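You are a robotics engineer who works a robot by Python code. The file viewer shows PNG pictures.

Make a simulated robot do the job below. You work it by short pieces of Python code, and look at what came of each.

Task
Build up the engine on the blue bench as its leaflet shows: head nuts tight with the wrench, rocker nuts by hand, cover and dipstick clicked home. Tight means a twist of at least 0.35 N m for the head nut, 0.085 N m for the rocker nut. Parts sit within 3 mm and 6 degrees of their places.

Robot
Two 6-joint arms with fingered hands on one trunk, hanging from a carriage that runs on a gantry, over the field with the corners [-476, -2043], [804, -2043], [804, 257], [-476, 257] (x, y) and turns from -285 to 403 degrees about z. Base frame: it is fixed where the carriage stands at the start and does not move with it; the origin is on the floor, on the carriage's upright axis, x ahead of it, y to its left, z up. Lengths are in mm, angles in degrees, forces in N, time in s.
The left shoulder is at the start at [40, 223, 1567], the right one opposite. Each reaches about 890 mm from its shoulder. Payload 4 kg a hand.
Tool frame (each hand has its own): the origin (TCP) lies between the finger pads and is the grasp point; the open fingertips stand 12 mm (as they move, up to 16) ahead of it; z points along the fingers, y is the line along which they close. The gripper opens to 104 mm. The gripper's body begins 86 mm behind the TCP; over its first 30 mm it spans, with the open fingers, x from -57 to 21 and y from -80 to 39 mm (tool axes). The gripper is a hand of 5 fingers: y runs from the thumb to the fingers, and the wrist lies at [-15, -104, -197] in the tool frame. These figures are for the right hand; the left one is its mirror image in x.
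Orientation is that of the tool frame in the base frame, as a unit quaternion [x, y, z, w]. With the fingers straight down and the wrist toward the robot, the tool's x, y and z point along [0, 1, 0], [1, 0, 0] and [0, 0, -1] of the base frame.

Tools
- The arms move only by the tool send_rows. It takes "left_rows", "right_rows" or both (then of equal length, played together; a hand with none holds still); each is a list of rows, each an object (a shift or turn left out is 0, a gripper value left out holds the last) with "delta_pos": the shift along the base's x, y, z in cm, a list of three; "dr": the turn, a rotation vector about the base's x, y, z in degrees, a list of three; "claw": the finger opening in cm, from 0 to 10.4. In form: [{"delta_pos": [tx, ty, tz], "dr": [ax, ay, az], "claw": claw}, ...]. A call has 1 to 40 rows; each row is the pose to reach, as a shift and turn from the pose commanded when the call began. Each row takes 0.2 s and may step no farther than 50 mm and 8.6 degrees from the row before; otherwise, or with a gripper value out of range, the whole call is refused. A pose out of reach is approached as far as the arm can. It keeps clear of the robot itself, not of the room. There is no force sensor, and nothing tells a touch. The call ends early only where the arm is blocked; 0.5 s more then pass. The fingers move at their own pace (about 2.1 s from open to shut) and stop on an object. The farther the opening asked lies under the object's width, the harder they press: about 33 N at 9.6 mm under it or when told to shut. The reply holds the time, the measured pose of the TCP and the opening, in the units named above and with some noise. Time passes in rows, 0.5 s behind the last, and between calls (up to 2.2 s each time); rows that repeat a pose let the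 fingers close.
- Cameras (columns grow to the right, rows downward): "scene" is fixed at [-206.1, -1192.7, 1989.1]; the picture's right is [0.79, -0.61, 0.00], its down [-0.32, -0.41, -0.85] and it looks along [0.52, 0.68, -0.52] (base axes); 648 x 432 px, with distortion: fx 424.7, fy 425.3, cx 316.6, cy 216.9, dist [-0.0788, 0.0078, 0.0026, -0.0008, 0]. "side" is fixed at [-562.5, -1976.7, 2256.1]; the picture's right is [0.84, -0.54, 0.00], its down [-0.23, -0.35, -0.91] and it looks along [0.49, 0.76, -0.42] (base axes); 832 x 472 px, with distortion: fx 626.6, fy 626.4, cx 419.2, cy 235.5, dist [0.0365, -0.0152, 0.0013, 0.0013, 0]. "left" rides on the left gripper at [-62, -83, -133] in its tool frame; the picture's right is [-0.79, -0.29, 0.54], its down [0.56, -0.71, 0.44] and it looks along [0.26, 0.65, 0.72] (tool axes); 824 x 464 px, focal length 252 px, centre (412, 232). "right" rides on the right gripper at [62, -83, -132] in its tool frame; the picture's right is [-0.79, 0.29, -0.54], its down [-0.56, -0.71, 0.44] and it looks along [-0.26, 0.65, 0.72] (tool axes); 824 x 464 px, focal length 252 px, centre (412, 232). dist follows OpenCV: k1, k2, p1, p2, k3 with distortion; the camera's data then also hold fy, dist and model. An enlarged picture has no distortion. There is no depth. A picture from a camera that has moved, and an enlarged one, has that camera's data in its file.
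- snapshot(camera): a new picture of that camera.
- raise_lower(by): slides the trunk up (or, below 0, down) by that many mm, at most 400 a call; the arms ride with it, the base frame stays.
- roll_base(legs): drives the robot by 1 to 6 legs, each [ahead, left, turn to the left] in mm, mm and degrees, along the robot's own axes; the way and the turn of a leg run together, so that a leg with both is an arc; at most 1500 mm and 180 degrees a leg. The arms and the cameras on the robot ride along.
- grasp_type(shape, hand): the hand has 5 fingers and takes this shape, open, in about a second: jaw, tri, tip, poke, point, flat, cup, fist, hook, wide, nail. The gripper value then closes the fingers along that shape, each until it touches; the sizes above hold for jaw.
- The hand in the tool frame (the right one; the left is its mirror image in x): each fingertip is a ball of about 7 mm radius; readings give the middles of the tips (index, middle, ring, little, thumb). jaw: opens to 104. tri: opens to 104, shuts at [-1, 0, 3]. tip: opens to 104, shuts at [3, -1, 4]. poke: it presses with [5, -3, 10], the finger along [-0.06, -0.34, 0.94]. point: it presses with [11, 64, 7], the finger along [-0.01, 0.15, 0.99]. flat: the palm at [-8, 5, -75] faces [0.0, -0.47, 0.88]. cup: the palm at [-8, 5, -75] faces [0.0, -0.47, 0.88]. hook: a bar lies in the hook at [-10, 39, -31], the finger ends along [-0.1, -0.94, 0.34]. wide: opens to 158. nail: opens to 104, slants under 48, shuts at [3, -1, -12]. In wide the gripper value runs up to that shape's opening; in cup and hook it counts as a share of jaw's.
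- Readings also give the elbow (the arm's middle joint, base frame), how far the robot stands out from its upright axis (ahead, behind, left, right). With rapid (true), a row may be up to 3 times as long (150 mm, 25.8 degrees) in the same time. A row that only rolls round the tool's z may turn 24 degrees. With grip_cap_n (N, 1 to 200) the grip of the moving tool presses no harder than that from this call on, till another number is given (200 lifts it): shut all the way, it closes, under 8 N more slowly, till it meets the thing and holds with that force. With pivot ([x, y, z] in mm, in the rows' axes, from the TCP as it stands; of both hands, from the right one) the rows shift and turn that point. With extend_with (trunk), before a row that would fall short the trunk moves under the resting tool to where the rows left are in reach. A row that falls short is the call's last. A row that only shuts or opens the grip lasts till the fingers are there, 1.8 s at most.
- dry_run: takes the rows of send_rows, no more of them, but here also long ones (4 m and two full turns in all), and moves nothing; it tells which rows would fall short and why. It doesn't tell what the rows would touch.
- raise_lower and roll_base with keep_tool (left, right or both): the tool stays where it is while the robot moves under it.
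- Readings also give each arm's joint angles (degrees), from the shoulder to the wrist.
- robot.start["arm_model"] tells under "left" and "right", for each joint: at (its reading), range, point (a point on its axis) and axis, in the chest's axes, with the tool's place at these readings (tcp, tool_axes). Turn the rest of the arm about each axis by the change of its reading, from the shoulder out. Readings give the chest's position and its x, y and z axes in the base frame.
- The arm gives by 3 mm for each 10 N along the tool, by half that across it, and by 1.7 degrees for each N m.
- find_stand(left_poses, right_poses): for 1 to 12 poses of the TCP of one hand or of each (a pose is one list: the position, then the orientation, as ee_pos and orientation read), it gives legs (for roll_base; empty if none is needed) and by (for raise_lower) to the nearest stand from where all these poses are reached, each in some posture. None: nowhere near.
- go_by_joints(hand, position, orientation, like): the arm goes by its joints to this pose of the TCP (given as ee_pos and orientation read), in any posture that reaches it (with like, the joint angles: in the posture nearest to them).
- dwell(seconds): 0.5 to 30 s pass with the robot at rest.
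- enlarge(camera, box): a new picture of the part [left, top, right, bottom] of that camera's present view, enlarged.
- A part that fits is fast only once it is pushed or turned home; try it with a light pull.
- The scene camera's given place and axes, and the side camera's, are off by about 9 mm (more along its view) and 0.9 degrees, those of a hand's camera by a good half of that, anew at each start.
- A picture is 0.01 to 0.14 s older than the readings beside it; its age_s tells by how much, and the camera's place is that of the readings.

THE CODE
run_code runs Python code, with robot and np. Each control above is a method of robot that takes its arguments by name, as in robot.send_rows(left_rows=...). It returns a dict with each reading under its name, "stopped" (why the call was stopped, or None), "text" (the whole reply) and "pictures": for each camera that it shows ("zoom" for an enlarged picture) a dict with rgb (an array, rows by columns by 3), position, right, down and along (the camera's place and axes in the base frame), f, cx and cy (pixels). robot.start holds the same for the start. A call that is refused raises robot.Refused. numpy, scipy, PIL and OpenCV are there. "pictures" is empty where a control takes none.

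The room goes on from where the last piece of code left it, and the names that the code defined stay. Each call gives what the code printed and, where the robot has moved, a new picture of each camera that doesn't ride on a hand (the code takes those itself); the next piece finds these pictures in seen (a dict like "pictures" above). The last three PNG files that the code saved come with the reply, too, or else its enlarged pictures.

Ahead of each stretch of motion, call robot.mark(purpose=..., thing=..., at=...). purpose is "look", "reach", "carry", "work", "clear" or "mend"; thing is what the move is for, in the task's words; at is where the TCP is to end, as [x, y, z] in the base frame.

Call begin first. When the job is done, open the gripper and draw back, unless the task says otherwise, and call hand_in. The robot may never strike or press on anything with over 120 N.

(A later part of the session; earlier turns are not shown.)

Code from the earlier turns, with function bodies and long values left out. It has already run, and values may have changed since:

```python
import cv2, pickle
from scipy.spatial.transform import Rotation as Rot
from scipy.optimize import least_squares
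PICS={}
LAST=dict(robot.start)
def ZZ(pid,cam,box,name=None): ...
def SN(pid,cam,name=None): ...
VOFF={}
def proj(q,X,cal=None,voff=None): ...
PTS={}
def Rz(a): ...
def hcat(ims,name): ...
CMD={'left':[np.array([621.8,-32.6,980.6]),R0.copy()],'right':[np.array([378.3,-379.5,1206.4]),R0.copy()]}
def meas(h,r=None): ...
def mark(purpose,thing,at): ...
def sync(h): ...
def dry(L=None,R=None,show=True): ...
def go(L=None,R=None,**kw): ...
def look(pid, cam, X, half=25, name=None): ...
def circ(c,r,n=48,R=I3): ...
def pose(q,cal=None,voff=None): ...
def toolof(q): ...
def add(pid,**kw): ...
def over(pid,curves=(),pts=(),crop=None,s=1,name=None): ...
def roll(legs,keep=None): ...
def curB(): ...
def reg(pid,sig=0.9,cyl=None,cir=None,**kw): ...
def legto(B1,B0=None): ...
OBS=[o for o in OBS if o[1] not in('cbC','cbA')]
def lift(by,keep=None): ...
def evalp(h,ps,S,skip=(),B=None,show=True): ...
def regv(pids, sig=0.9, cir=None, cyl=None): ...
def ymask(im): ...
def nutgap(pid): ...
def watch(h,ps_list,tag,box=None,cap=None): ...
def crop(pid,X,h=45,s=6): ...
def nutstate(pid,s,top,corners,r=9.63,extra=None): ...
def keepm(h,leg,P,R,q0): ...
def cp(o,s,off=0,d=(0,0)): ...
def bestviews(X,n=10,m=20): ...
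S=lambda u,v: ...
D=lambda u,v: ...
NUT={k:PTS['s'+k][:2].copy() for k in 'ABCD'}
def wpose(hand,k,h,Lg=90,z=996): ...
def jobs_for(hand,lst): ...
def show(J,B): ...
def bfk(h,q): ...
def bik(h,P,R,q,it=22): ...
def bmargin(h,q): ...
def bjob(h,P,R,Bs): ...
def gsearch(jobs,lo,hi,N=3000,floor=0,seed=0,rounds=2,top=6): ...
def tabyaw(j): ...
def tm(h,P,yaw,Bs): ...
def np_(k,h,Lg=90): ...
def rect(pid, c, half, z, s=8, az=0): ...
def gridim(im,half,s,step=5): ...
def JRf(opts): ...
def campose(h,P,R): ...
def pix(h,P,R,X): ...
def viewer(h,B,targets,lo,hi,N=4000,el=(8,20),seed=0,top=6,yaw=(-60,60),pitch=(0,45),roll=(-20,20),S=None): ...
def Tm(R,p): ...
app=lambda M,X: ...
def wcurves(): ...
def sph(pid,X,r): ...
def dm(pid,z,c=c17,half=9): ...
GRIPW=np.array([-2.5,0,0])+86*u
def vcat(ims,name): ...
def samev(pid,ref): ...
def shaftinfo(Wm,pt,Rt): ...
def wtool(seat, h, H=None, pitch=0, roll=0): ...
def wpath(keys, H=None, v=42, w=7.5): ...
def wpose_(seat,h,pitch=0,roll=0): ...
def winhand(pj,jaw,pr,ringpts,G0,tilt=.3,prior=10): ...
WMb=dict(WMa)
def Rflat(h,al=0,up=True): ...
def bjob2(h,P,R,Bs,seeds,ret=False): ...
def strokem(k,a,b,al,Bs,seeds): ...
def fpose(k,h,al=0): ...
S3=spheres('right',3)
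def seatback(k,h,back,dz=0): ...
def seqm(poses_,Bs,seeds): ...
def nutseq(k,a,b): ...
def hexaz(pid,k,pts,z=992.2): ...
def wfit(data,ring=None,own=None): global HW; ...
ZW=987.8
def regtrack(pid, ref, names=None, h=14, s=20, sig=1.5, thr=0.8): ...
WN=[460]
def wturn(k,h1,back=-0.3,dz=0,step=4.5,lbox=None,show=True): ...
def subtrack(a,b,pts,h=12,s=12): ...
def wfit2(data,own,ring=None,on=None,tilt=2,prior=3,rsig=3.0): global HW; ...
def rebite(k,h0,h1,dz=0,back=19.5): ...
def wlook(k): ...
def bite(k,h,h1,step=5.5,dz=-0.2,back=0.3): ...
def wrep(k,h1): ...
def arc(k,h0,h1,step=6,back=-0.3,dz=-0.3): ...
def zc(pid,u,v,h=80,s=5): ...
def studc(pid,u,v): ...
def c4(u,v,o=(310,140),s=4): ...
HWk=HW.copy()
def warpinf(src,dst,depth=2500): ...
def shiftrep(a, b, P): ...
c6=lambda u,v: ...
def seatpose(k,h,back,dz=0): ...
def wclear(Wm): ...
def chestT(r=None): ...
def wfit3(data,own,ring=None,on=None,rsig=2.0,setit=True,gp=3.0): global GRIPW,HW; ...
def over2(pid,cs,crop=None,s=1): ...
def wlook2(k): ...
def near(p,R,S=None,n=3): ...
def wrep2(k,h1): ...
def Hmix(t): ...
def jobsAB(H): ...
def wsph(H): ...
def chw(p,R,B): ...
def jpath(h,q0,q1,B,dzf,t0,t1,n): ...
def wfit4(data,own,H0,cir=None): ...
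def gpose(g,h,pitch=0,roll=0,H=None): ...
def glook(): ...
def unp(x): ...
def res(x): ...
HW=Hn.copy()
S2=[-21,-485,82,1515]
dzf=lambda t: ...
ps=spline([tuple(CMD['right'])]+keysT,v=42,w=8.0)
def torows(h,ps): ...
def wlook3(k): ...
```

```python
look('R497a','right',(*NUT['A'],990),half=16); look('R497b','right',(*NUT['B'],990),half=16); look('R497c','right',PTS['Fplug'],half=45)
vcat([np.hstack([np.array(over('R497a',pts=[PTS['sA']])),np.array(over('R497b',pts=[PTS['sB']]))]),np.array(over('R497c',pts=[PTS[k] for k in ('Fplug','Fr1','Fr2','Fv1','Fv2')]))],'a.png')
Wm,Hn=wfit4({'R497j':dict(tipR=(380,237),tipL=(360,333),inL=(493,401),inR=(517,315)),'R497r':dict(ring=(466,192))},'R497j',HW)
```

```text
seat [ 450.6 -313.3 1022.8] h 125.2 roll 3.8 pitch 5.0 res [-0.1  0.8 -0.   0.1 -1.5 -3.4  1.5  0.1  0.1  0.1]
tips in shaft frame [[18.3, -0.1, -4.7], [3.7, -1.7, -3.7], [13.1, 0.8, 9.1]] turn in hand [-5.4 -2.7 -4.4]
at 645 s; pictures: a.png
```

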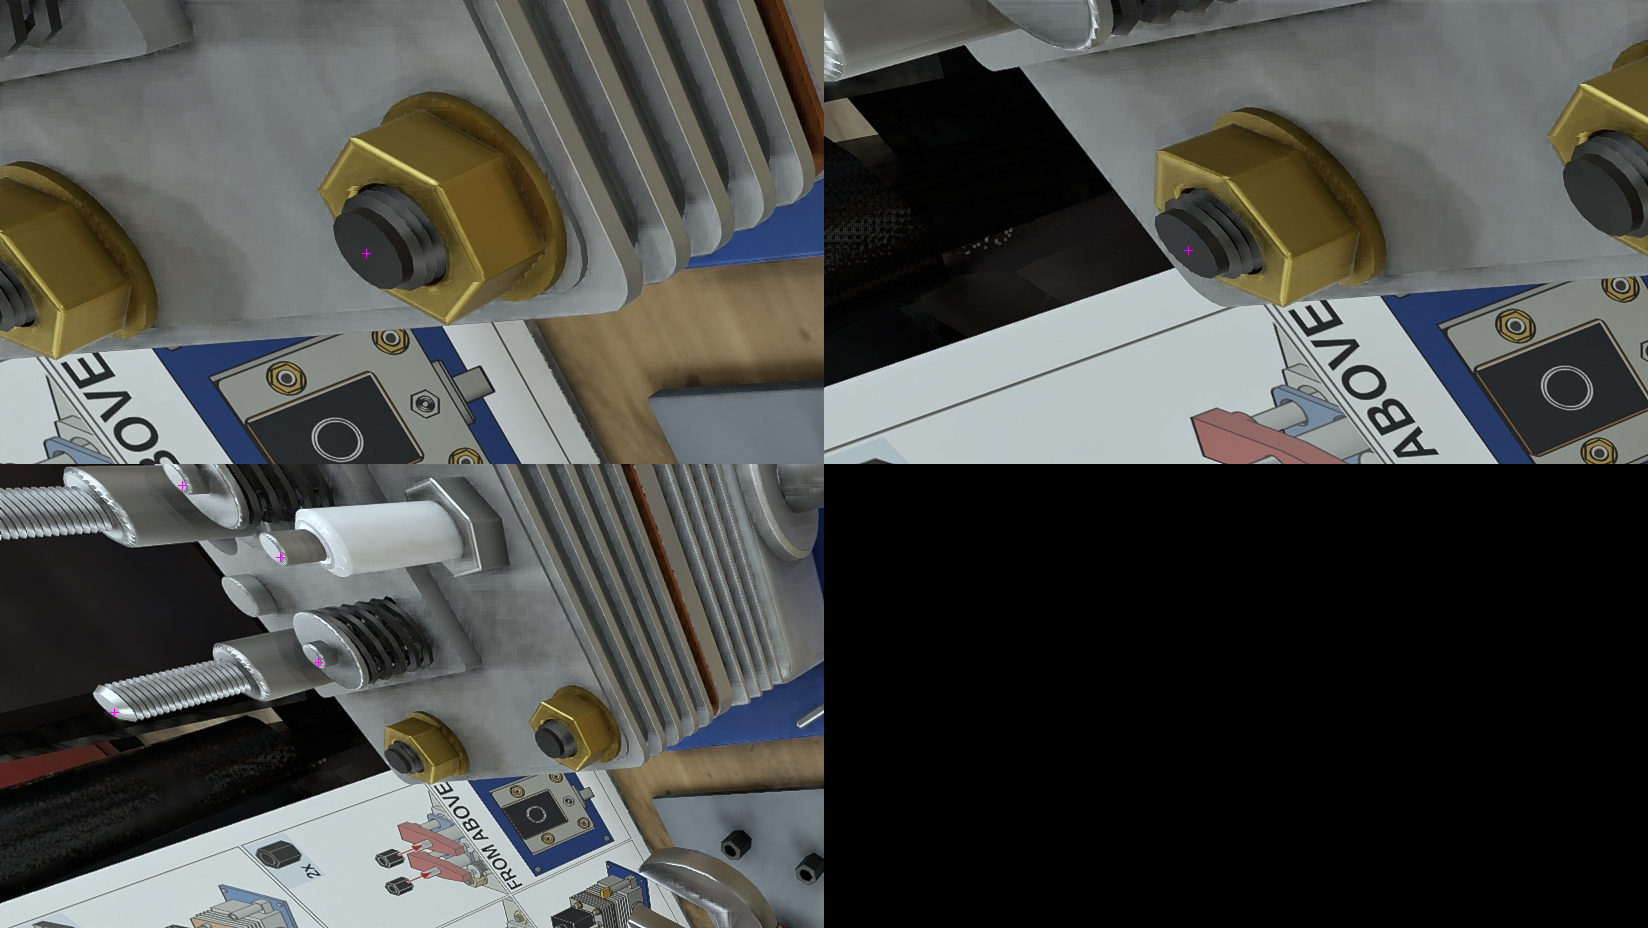

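```python
add('R497a',sA=(367,252)); add('R497b',sB=(361,245)); add('R497c',Fplug=(274,85),Fv1=(313,192),Fr1=(108,238))
print([PICS[k].get('vk') for k in ('R497a','R497b','R497c','R497j')])
regv(['R497a','R497b','R497c'],sig=1.2)
azA=hexaz('R497a','A',[(319,189),(353,138),(439,186),(481,280),(448,323)]); azB=hexaz('R497b','B',[(333,152),(400,180),(467,262),(460,306)])
Wm,Hn=wfit4({'R497j':dict(tipR=(380,237),tipL=(360,333),inL=(493,401),inR=(517,315)),'R497r':dict(ring=(466,192))},'R497j',HW)
print(toolof('R497j')[0],meas('right')[0])
```

```text
[('right', np.float64(346.7), np.float64(-382.2), np.float64(1111.5)), ('right', np.float64(346.7), np.float64(-382.2), np.float64(1111.5)), ('right', np.float64(346.7), np.float64(-382.2), np.float64(1111.5)), ('right', np.float64(346.7), np.float64(-382.2), np.float64(1111.5))]
R497a off [ 1.91  0.93 -1.31] [-0.04 -0.08  0.02] res [-0.  -4.7 -0.6 -0.1  0.8  0.6  2.   1.4 -0.8  5. ]
A az 25.7 top 991.33 dxy [0.67 0.53] rms 2.8
B az 35.6 top 991.85 dxy [0.14 0.29] rms 2.3
seat [ 452.6 -312.4 1021.6] h 125.2 roll 3.8 pitch 5.0 res [-0.1  0.8 -0.   0.1 -1.5 -3.4  1.5  0.1  0.1  0.1]
tips in shaft frame [[18.3, -0.1, -4.7], [3.7, -1.7, -3.7], [13.1, 0.8, 9.1]] turn in hand [-5.4 -2.7 -4.4]
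[ 405.97 -253.73 1017.45] [ 404.1 -253.7 1019.6]
at 645 s; pictures: none, as the robot has not moved
```

```python
HW=Hn.copy(); CMD['right']=list(toolof('R497j')); hA=129.5
ps=wpath([seatpose('A',hA,36,9),seatpose('A',hA,22.5,2)],v=18,w=6); evalp('right',ps,S3); print([wclear(Tm(R,p)@HW)[0] for p,R,_ in ps])
mark('reach','head nut A with the wrench',ps[-1][0]); go(None,ps); wlook3('A')
```

```text
[ 412. -265. 1008.] -112 m 15 step 5 (np.float64(84.1), 'engine') [ -39.    2.    0.  106.  -50.  -37. -109.]
[ 421. -274. 1000.] -145 m 19 step 5 (np.float64(71.7), 'engine') [ -41.    6.    0.  106.  -45.  -34. -107.]
[ 432. -282.  993.] -145 m 20 step 4 (np.float64(58.2), 'engine') [ -42.    9.    0.  104.  -46.  -33. -103.]
min margin 15.1 max step 5 min clear 58.2
[(np.float64(29.2), 'A'), (np.float64(15.9), 'A'), (np.float64(5.1), 'A')]
right t 646.2 pos [ 431.2 -283.4  993.9] yaw -145.1 err [-0.95 -1.18  1.35] [-0.08  0.13 -0.1 ] gap 0.0 q [-42, 9, 0, 105, -46, -33, -103]
pics 498 t 646.2 [[5.3, 7.1, 3.3], [-9.6, 6.8, 5.5], [0.0, -6.7, 3.6]] [-24.6, -483.8, 1514.1]
at 646 s; pictures: scene, side, a.png
```

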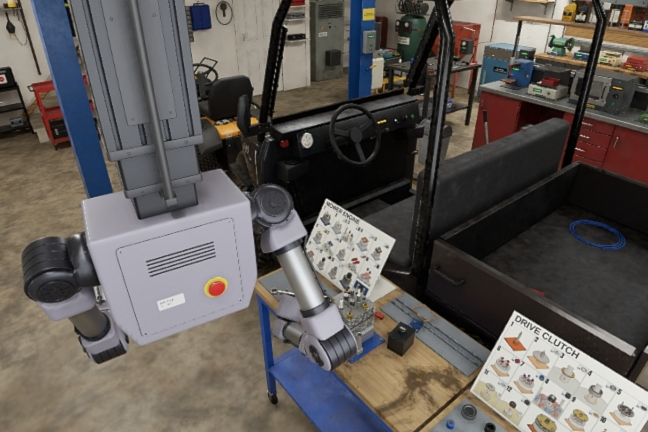

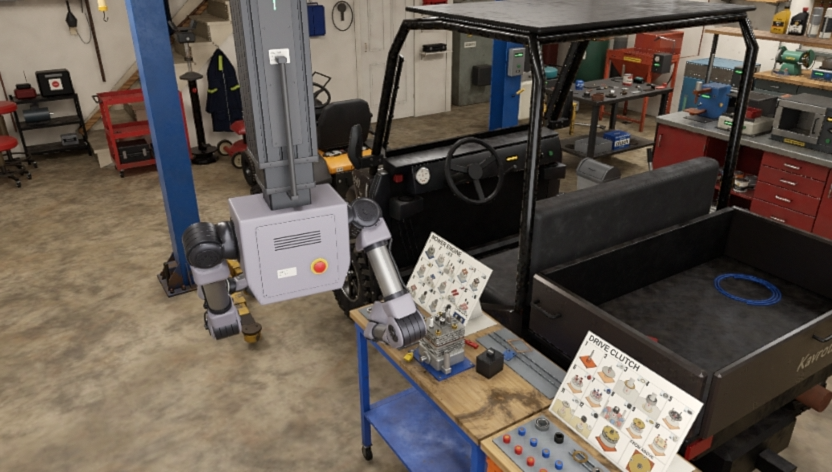

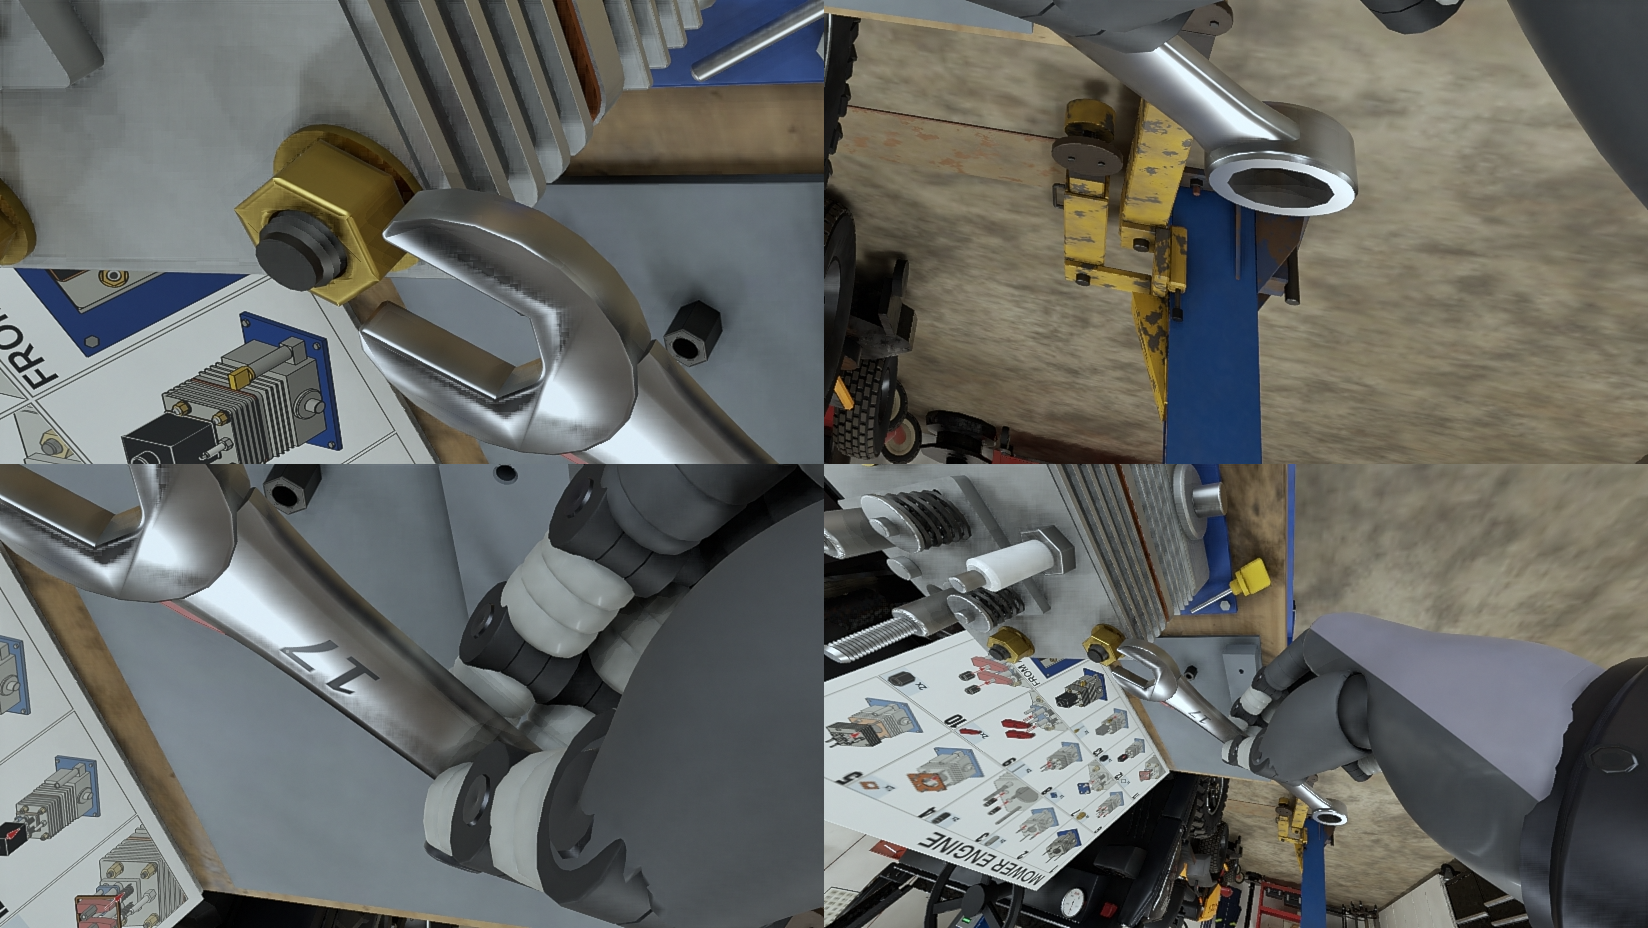

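```python
ZZ('R498c','right',[20,10,230,220]); ZZ('R498z','right',[275,150,355,240]); look('S498','scene',(*NUT['A'],990),half=60); look('D498','side',(*NUT['A'],990),half=60)
vcat([np.hstack([np.array(over('R498c',pts=[PTS[k] for k in ('Fplug','Fr1','Fr2','Fv1','Fv2','sB')])),PICS['R498z']['rgb']]),np.hstack([cv2.resize(PICS['S498']['rgb'],(696,464)),cv2.resize(PICS['D498']['rgb'],(818,464))])],'a.png'); print(PICS['R498c']['rgb'].shape)
```

```text
(464, 824, 3)
at 646 s; pictures: a.png
```

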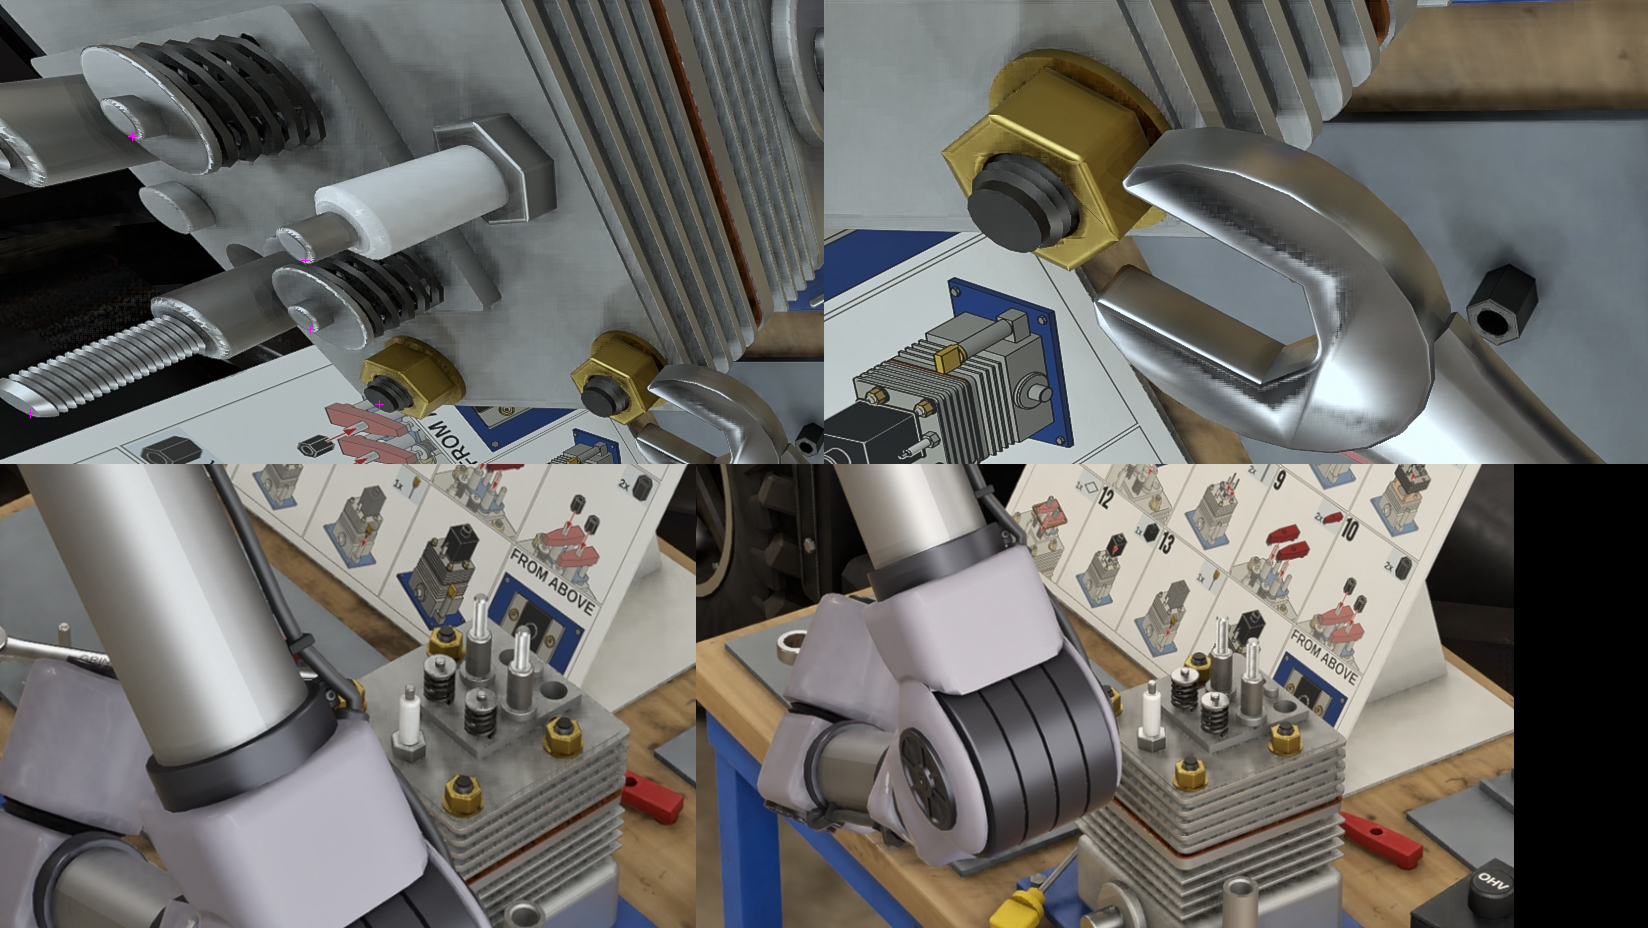

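```python
add('R498c',Fv2=(121,120),Fplug=(291,245),Fv1=(302,320),sB=(379,398),Fr1=(22,398)); add('R498z',sA=(179,220)); regv(['R498c','R498z'],sig=1.5)
azA=hexaz('R498z','A',[(118,152),(165,115),(255,155),(290,235),(246,269)])
def wfit5(data,own,H0,on=None,tp=1.0):
    pt,Rt=toolof(own); G0=Tm(Rt,pt)@H0; tips=np.array(LAST['right_fingertips'])[[0,1,4]]; mid=pt+Rt@((tips[0]+tips[1])/4+tips[2]/2)
    def T(x): return Tm(cv2.Rodrigues(x[3:])[0]@G0[:3,:3],G0[:3,3]+x[:3])
    def res(x):
        M=T(x); out=[x[:3]/25,x[3:]/np.radians(20),[(app(np.linalg.inv(M),mid)[2]-1.0)/tp]]
        for pid,d in data.items():
            for k,uv in d.items(): out.append((proj(pid,app(M,WMb[k]))-np.array(uv)-.5)/1.5)
        if on: out.append([app(np.linalg.inv(M),[*NUT[on],ZW])[1]/.25])
        return np.concatenate(out)
    s=least_squares(res,np.zeros(6),x_scale=[1,1,1,.01,.01,.01],loss='soft_l1'); Wm=T(s.x); Ws=Wm[:3,:3]@Rz(-15); H=np.linalg.inv(Tm(Rt,pt))@Wm
    S=H[:3,:3]@Rz(-15); g=app(H,GRIPW)
    print('seat',Wm[:3,3].round(1),'h %.1f roll %.1f pitch %.1f'%(np.degrees(np.arctan2(-Ws[1,0],-Ws[0,0])),np.degrees(np.arcsin(Ws[2,1])),np.degrees(np.arcsin(Ws[2,0]))),'res',s.fun[6:].round(1))
    print('tips in shaft frame',[(S.T@(t-g)).round(1).tolist() for t in tips],'turn in hand',np.degrees(Rot.from_matrix((np.linalg.inv(HWk)@H)[:3,:3]).as_rotvec()).round(1)); return Wm,H
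Wm,Hn=wfit5({'R498z':dict(tipR=(300,183),tipL=(272,302),inL=(437,384),inR=(477,283)),'R498r':dict(ring=(457,188))},'R498z',HW)
print(app(np.linalg.inv(Wm),[*NUT['A'],ZW]))
cv_=[app(Wm,c) for c in wcurves()]
vcat([np.hstack([over2('R498z',cv_),over2('R498r',cv_)]),over2('R498t',cv_)],'a.png')
```

```text
R498c off [ 2.04  2.31 -1.36] [-0.   -0.27 -0.05] res [ 0.4 -0.9  5.2  1.   3.5  0.5 -0.6  0.3 -3.2  5.7 -1.  -5.1]
A az 27.6 top 991.35 dxy [0.64 0.91] rms 3.8
seat [ 479.4 -339.4  992.5] h 127.5 roll 0.4 pitch 1.4 res [ 0.2  0.8  1.  -1.  -0.3 -0.5 -1.4  0.3  0.2  0.2  0.1]
tips in shaft frame [[18.4, 1.5, -5.9], [3.3, 1.3, -5.3], [13.4, 2.3, 8.0]] turn in hand [-5.6 -3.9 -6.2]
[23.98  4.43 -5.32]
at 646 s; pictures: a.png
```

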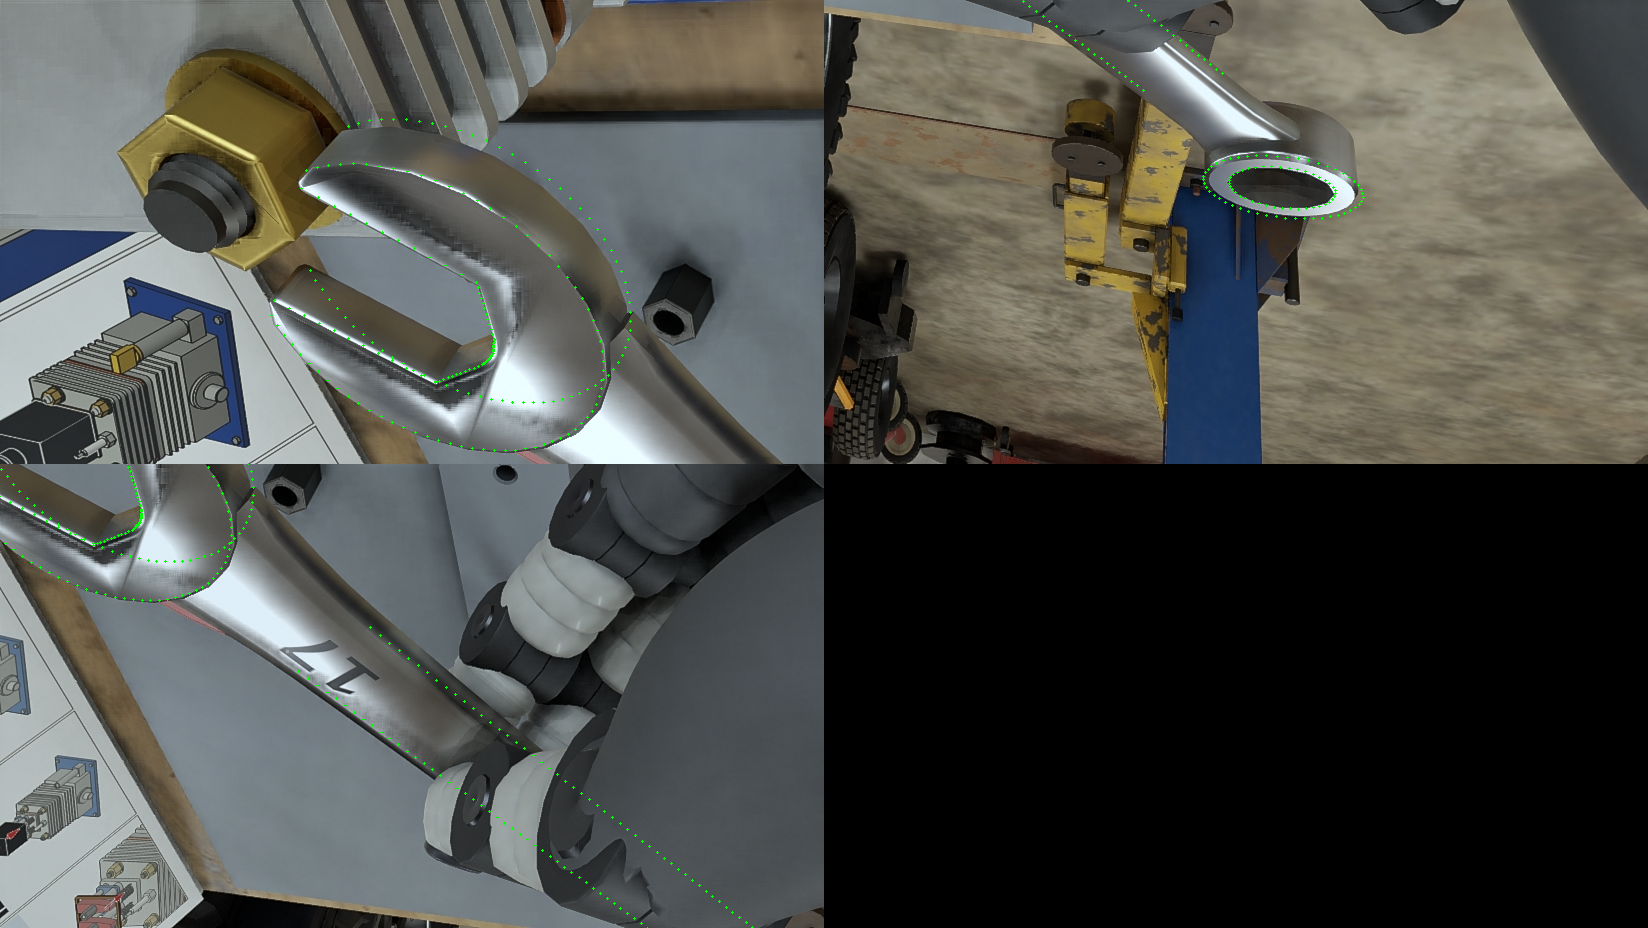

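```python
def tie(pid,name):
    # shift the view sideways so that this point fits exactly
    o=[x for x in OBS if x[0]==pid and x[1]==name][-1]; q=PICS[pid]; p,R=pose(q); uv=np.array(o[2:],float); d=R@np.array([(uv[0]-q['cx'])/q['f'],(uv[1]-q['cy'])/q['f'],1]); d/=np.linalg.norm(d)
    e=(PTS[name]-p); e=e-d*(e@d); VOFF[q['vk']][:3]+=e; print('tie',e.round(2),(proj(pid,PTS[name])-uv).round(1))
tie('R498z','sA')
azA=hexaz('R498z','A',[(118,152),(165,115),(255,155),(290,235),(246,269)])
Wm,Hn=wfit5({'R498z':dict(tipR=(300,183),tipL=(272,302),inL=(437,384),inR=(477,283)),'R498r':dict(ring=(457,188))},'R498z',HW)
print(app(np.linalg.inv(Wm),[*NUT['A'],ZW]))
```

```text
tie [ 0.05 -0.54 -0.31] [ 0. -0.]
A az 27.6 top 990.90 dxy [0.84 0.46] rms 3.6
seat [ 479.5 -339.9  992.2] h 127.5 roll 0.4 pitch 1.4 res [ 0.2  0.8  1.  -1.  -0.3 -0.5 -1.4  0.3  0.2  0.2  0.1]
tips in shaft frame [[18.4, 1.5, -5.9], [3.3, 1.3, -5.3], [13.4, 2.3, 8.0]] turn in hand [-5.6 -3.9 -6.2]
[23.61  4.82 -5.  ]
at 646 s; pictures: none, as the robot has not moved
```

```python
def hexc(k,az,z,r=9.8):
    C=np.array([[NUT[k][0]+r*np.cos(np.radians(az+60*i)),NUT[k][1]+r*np.sin(np.radians(az+60*i)),z] for i in range(7)]); return np.concatenate([np.linspace(a,b,10) for a,b in zip(C[:-1],C[1:])])
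a=over2('R498z',[hexc('A',24.5,991.3),circ(np.array([*NUT['A'],996.4]),4,30),circ(np.array([*NUT['A'],982]),11.5,50)],crop=(90,30,390,290),s=3)
b=over2('R487j',[hexc('D',46.7,991.4),circ(np.array([*NUT['D'],996.2]),4,30),circ(np.array([*NUT['D'],982]),11.5,50)],crop=(180,100,440,360),s=3)
hcat([a,b],'a.png')
```

```text
at 646 s; pictures: a.png
```

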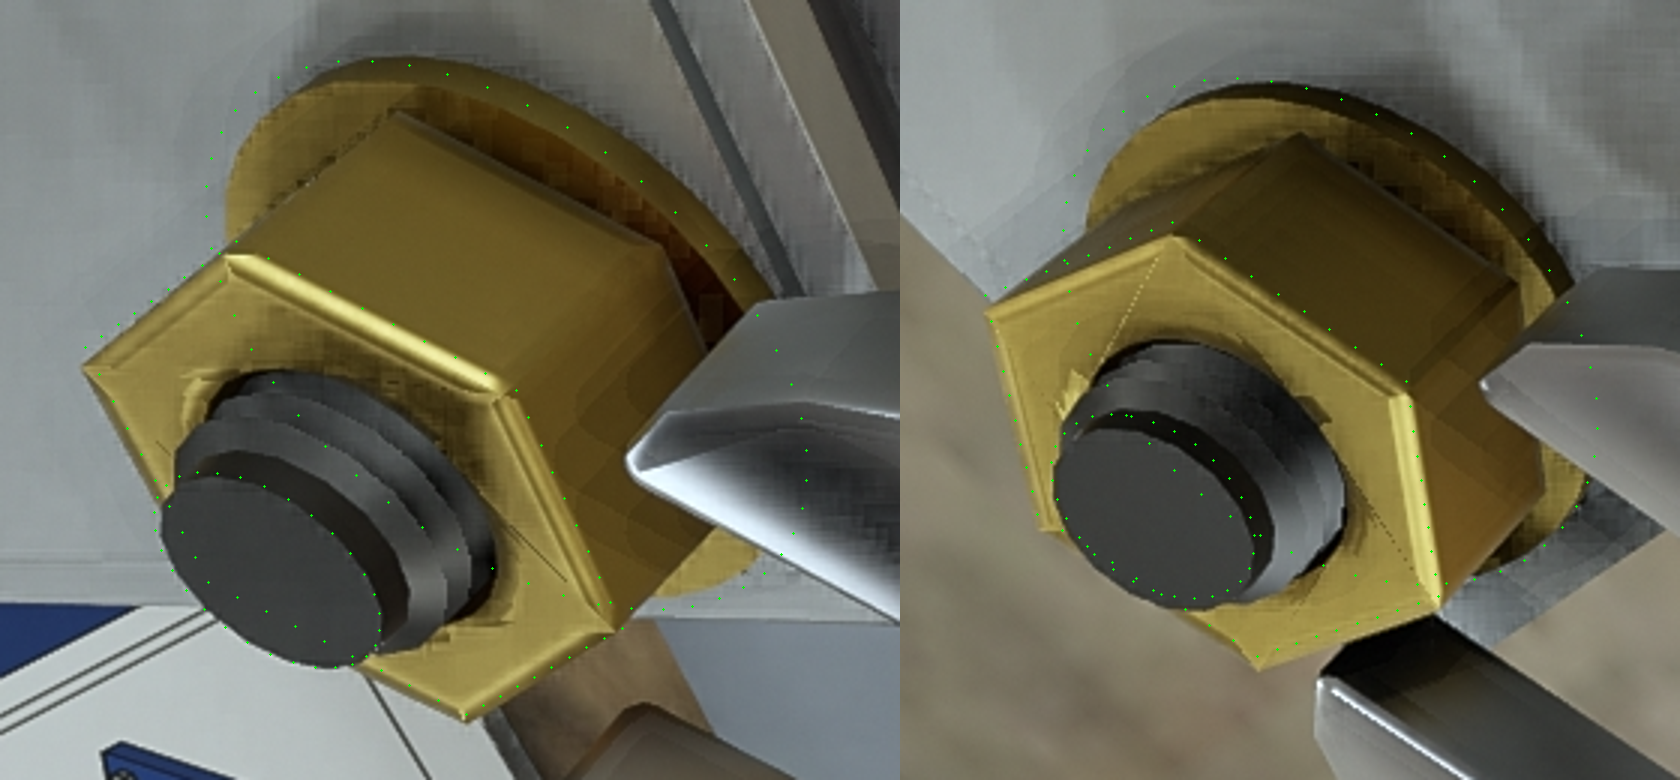

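```python
HW=Hn.copy(); CMD['right']=list(toolof('R498z')); hA=130.5
ps=wpath([seatpose('A',hA,22,1.5),seatpose('A',hA,19,-0.5)],v=6,w=4); print(len(ps),[wclear(Tm(R,p)@HW)[0] for p,R,_ in ps])
go(None,ps); i=wlook3('A'); ZZ('R%dc'%i,'right',[20,10,230,220]); ZZ('R%dz'%i,'right',[275,150,355,240]); hcat([PICS['R%dc'%i]['rgb'],PICS['R%dz'%i]['rgb']],'b.png')
```

```text
2 [(np.float64(4.5), 'A'), (np.float64(3.1), 'A')]
right t 647.1 pos [ 433.6 -284.9  992. ] yaw -156.1 err [-1.64 -0.18  3.06] [0.12 0.49 0.17] gap 0.0 q [-44, 12, 0, 104, -45, -29, -101]
pics 499 t 647.1 [[5.4, 5.8, 3.8], [-10.2, 6.1, 4.3], [0.6, -4.2, 2.1]] [-24.8, -483.7, 1514.1]
at 647 s; pictures: scene, side, a.png, b.png
```

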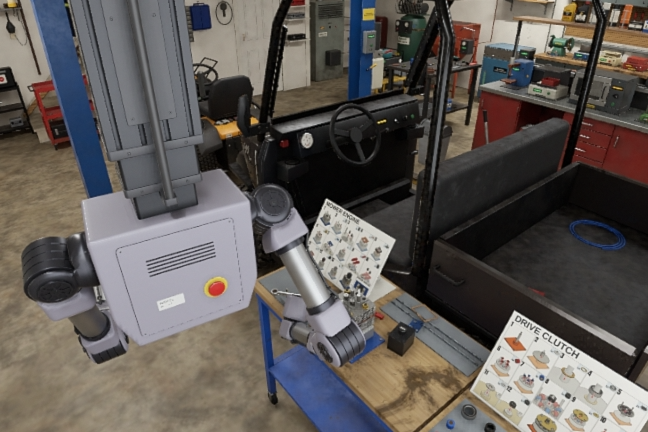

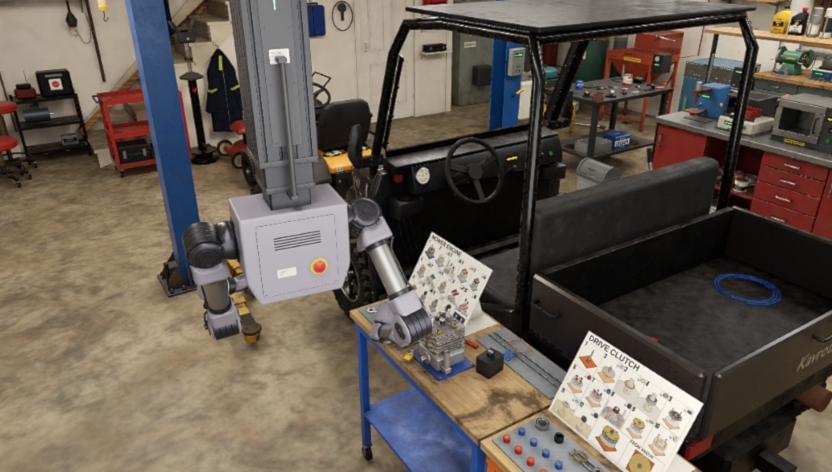

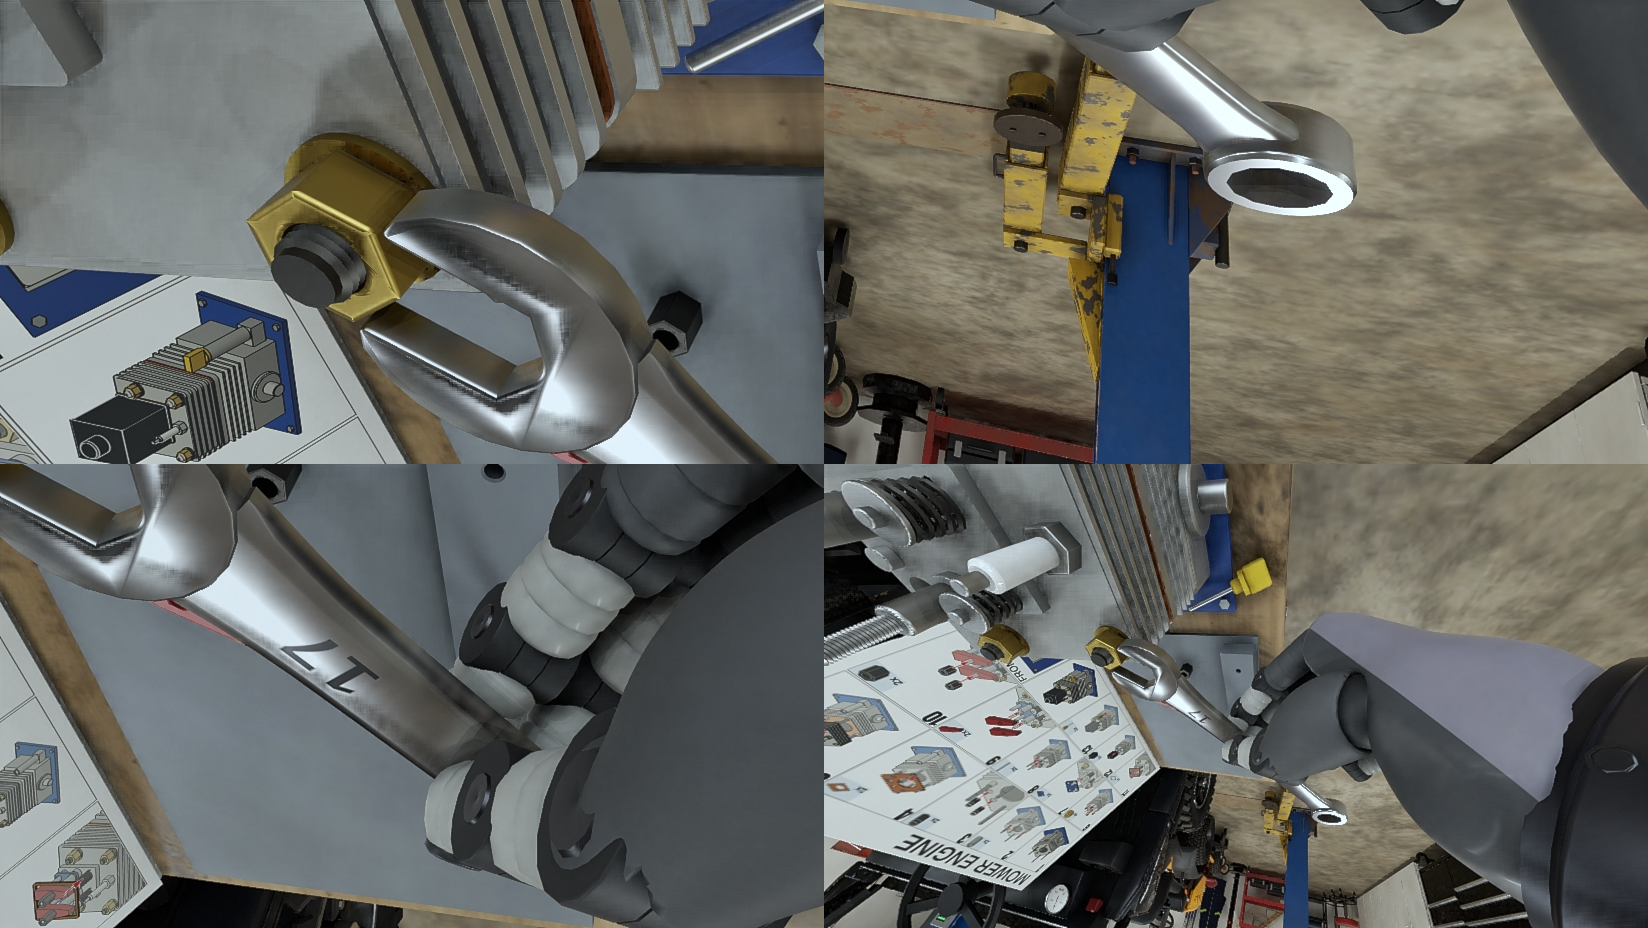

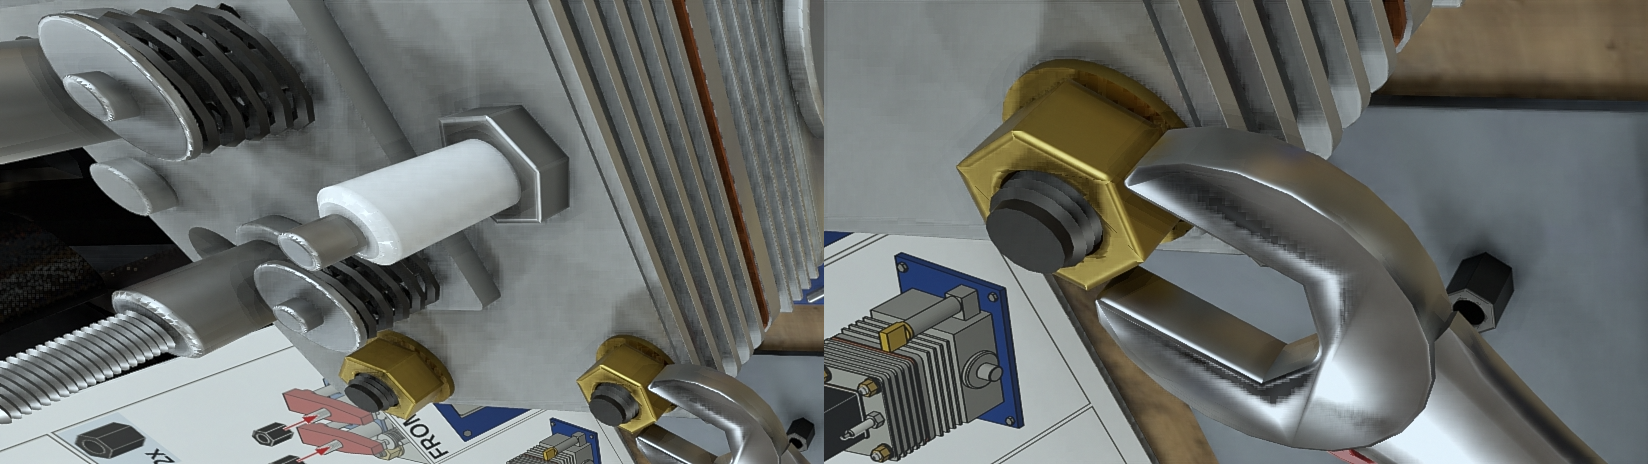

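```python
add('R499c',Fv2=(85,98),Fplug=(294,251),Fv1=(287,322),sB=(360,397)); add('R499z',sA=(200,240)); regv(['R499c','R499z'],sig=1.5); tie('R499z','sA')
azA=hexaz('R499z','A',[(134,167),(189,131),(284,175),(317,258),(264,289)])
Wm,Hn=wfit5({'R499z':dict(tipR=(302,183),tipL=(273,302),inL=(438,384),inR=(478,283)),'R499r':dict(ring=(457,188))},'R499z',HW)
print(app(np.linalg.inv(Wm),[*NUT['A'],ZW]),toolof('R499z')[0]-CMD['right'][0])
```

```text
R499c off [ 2.49  1.79 -0.95] [-0.08 -0.15 -0.01] res [-1.9 -0.3  4.4  1.5  3.4  0.5 -0.6  1.7 -0.5 -3.8]
tie [ 0.04 -0.36 -0.24] [-0. -0.]
A az 27.3 top 990.82 dxy [0.82 0.72] rms 3.7
seat [ 486.2 -338.7  987. ] h 130.4 roll -0.0 pitch -0.4 res [-0.3  0.6  1.1 -0.6 -0.2 -0.5 -1.5  0.3  0.1  0.2  0. ]
tips in shaft frame [[18.6, 1.9, -4.5], [3.1, -0.1, -4.2], [14.3, 0.5, 5.8]] turn in hand [-5.4 -3.9 -6.2]
[19.04 -1.22  0.89] [0.71 0.94 0.46]
at 647 s; pictures: none, as the robot has not moved
```

```python
HW=Hn.copy(); CMD['right']=list(toolof('R499z')); CH0=chestT(); E0=meas('right')[0]-CMD['right'][0]
def wrep3(k,h1):
    p,R=meas('right'); e=p-CMD['right'][0]-E0; er=np.degrees(Rot.from_matrix(R@CMD['right'][1].T).as_rotvec())
    dc=app(chestT()@np.linalg.inv(CH0),CMD['right'][0])-CMD['right'][0]
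    print('h',h1,'err radial/lag/up',(Rz(h1).T@e).round(1),'carriage part',(Rz(h1).T@dc).round(1),'rot',er.round(2)); return wlook3(k)
lat=np.array([np.cos(np.radians(hA+285)),np.sin(np.radians(hA+285)),0])
ps=[(*wtool(seatback('A',hA,b,-.6)+lat*l,hA),None) for b,l in ((13,.6),(6,.3),(0,0),(-.5,0))]+[(*wtool(seatback('A',h,0,-.6),h),None) for h in (126,121.5,117,112.5)]
evalp('right',ps,S3,show=False)
mark('work','head nut A',ps[-1][0]); go(None,ps,cap=17); wrep3('A',112.5)
```

```text
min margin 16.8 max step 4 min clear 34.5
right t 649.2 pos [ 464.5 -284.2  990. ] yaw -169.5 err [-5.73 -1.4   0.94] [-0.16  0.57  0.29] gap 0.0 q [-36, 9, 0, 102, -44, -45, -95]
h 112.5 err radial/lag/up [ 1.   3.2 -1.7] carriage part [0.2 0.7 0.2] rot [-0.16  0.57  0.29]
pics 500 t 649.2 [[5.4, 5.8, 3.8], [-10.2, 6.1, 4.3], [-1.5, -4.3, 2.0]] [-24.9, -483.8, 1514.9]
at 649 s; pictures: scene, side, a.png
```

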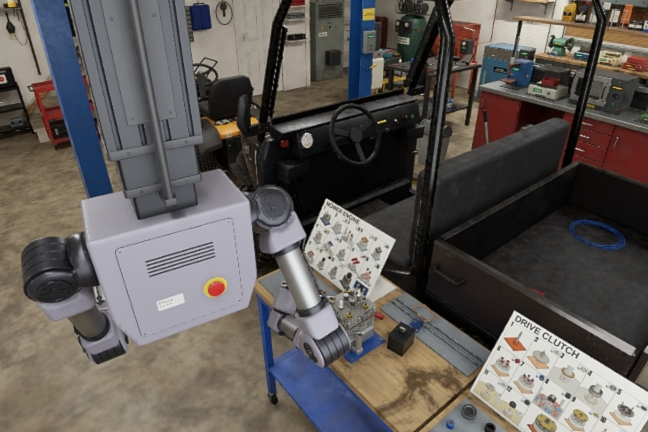

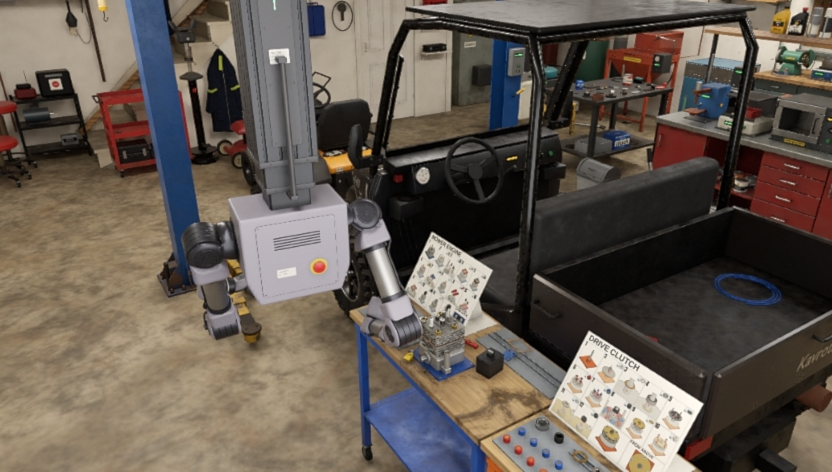

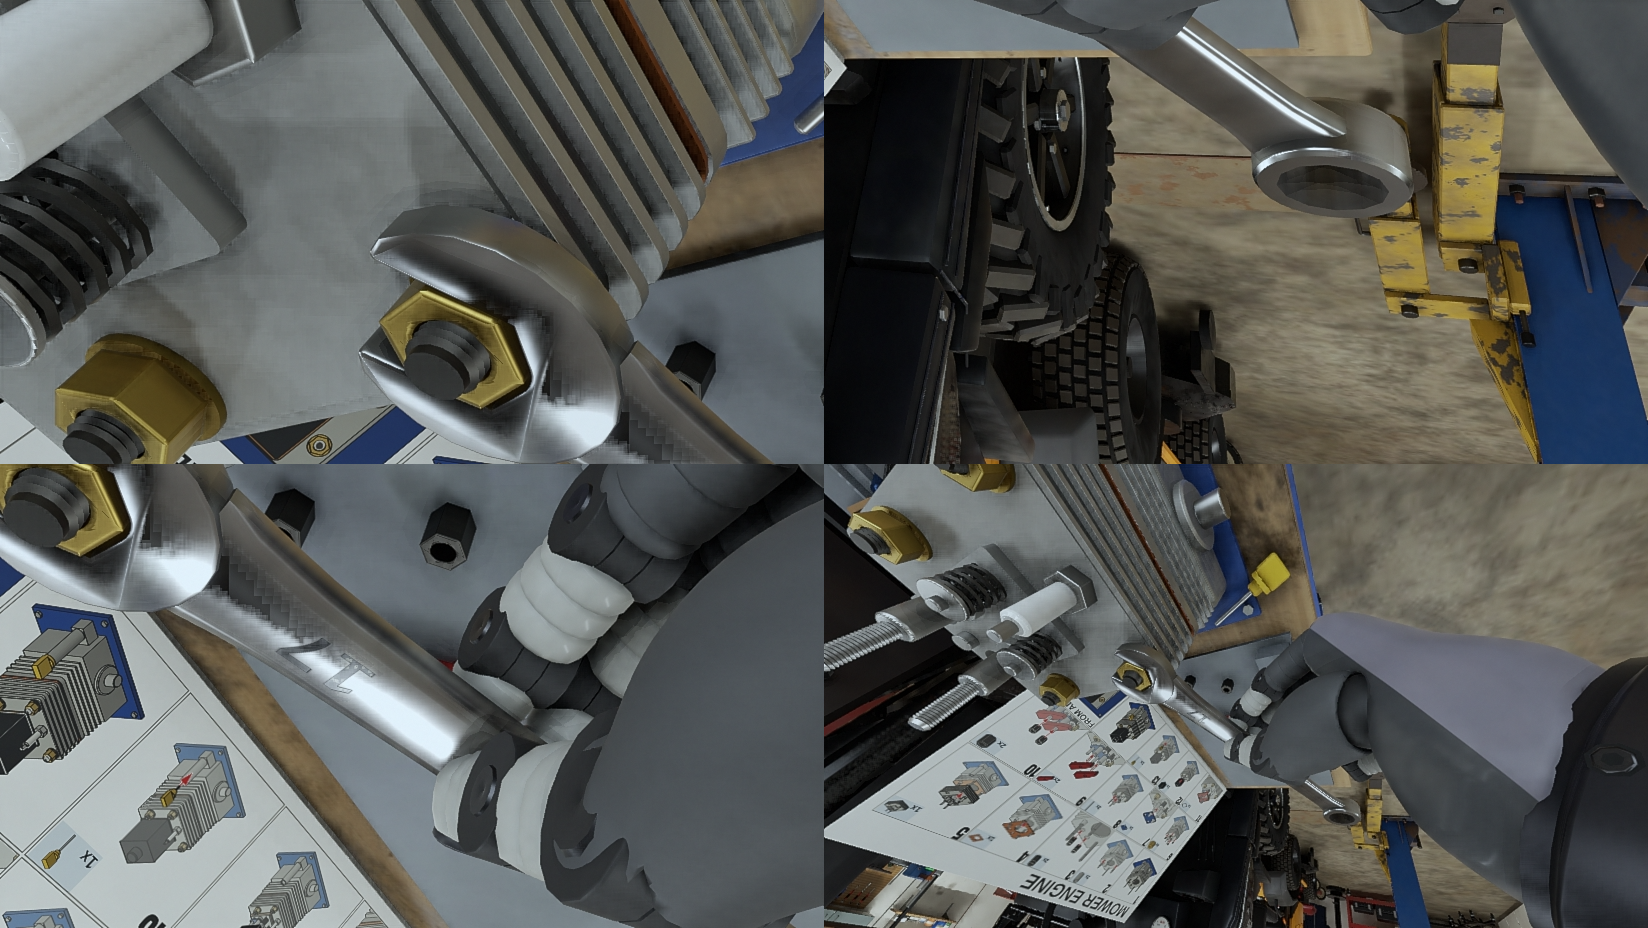

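```python
add('R500j',sA=(434,372)); reg('R500j',sig=1.5); az=hexaz('R500j','A',[(380,322),(421,288),(499,322),(526,385),(483,408)]); print('nut h',(az-15)%60+60)
ps=[(*wtool(seatback('A',h,0.5,-.6),h),None) for h in (108,103,98.5)]
go(None,ps); wrep3('A',98.5)
```

```text
R500j off [ 0.91 -0.15  0.99] [ 0.   -0.01 -0.  ] res [-0.1  0. ]
A az 14.9 top 992.23 dxy [-0.58  0.2 ] rms 2.2
nut h 119.9297878249395
right t 650.2 pos [ 479.3 -278.9  989.1] yaw 176.3 err [-8.03 -2.05  0.04] [0.05 0.66 0.56] gap 0.0 q [-28, 7, 0, 99, -44, -57, -90]
h 98.5 err radial/lag/up [-0.1  5.8 -2.6] carriage part [-0.   1.2  0.1] rot [0.05 0.66 0.56]
pics 501 t 650.2 [[5.4, 5.8, 3.8], [-10.2, 6.1, 4.3], [-1.5, -4.3, 2.0]] [-25.2, -483.9, 1514.9]
at 650 s; pictures: scene, side, a.png
```

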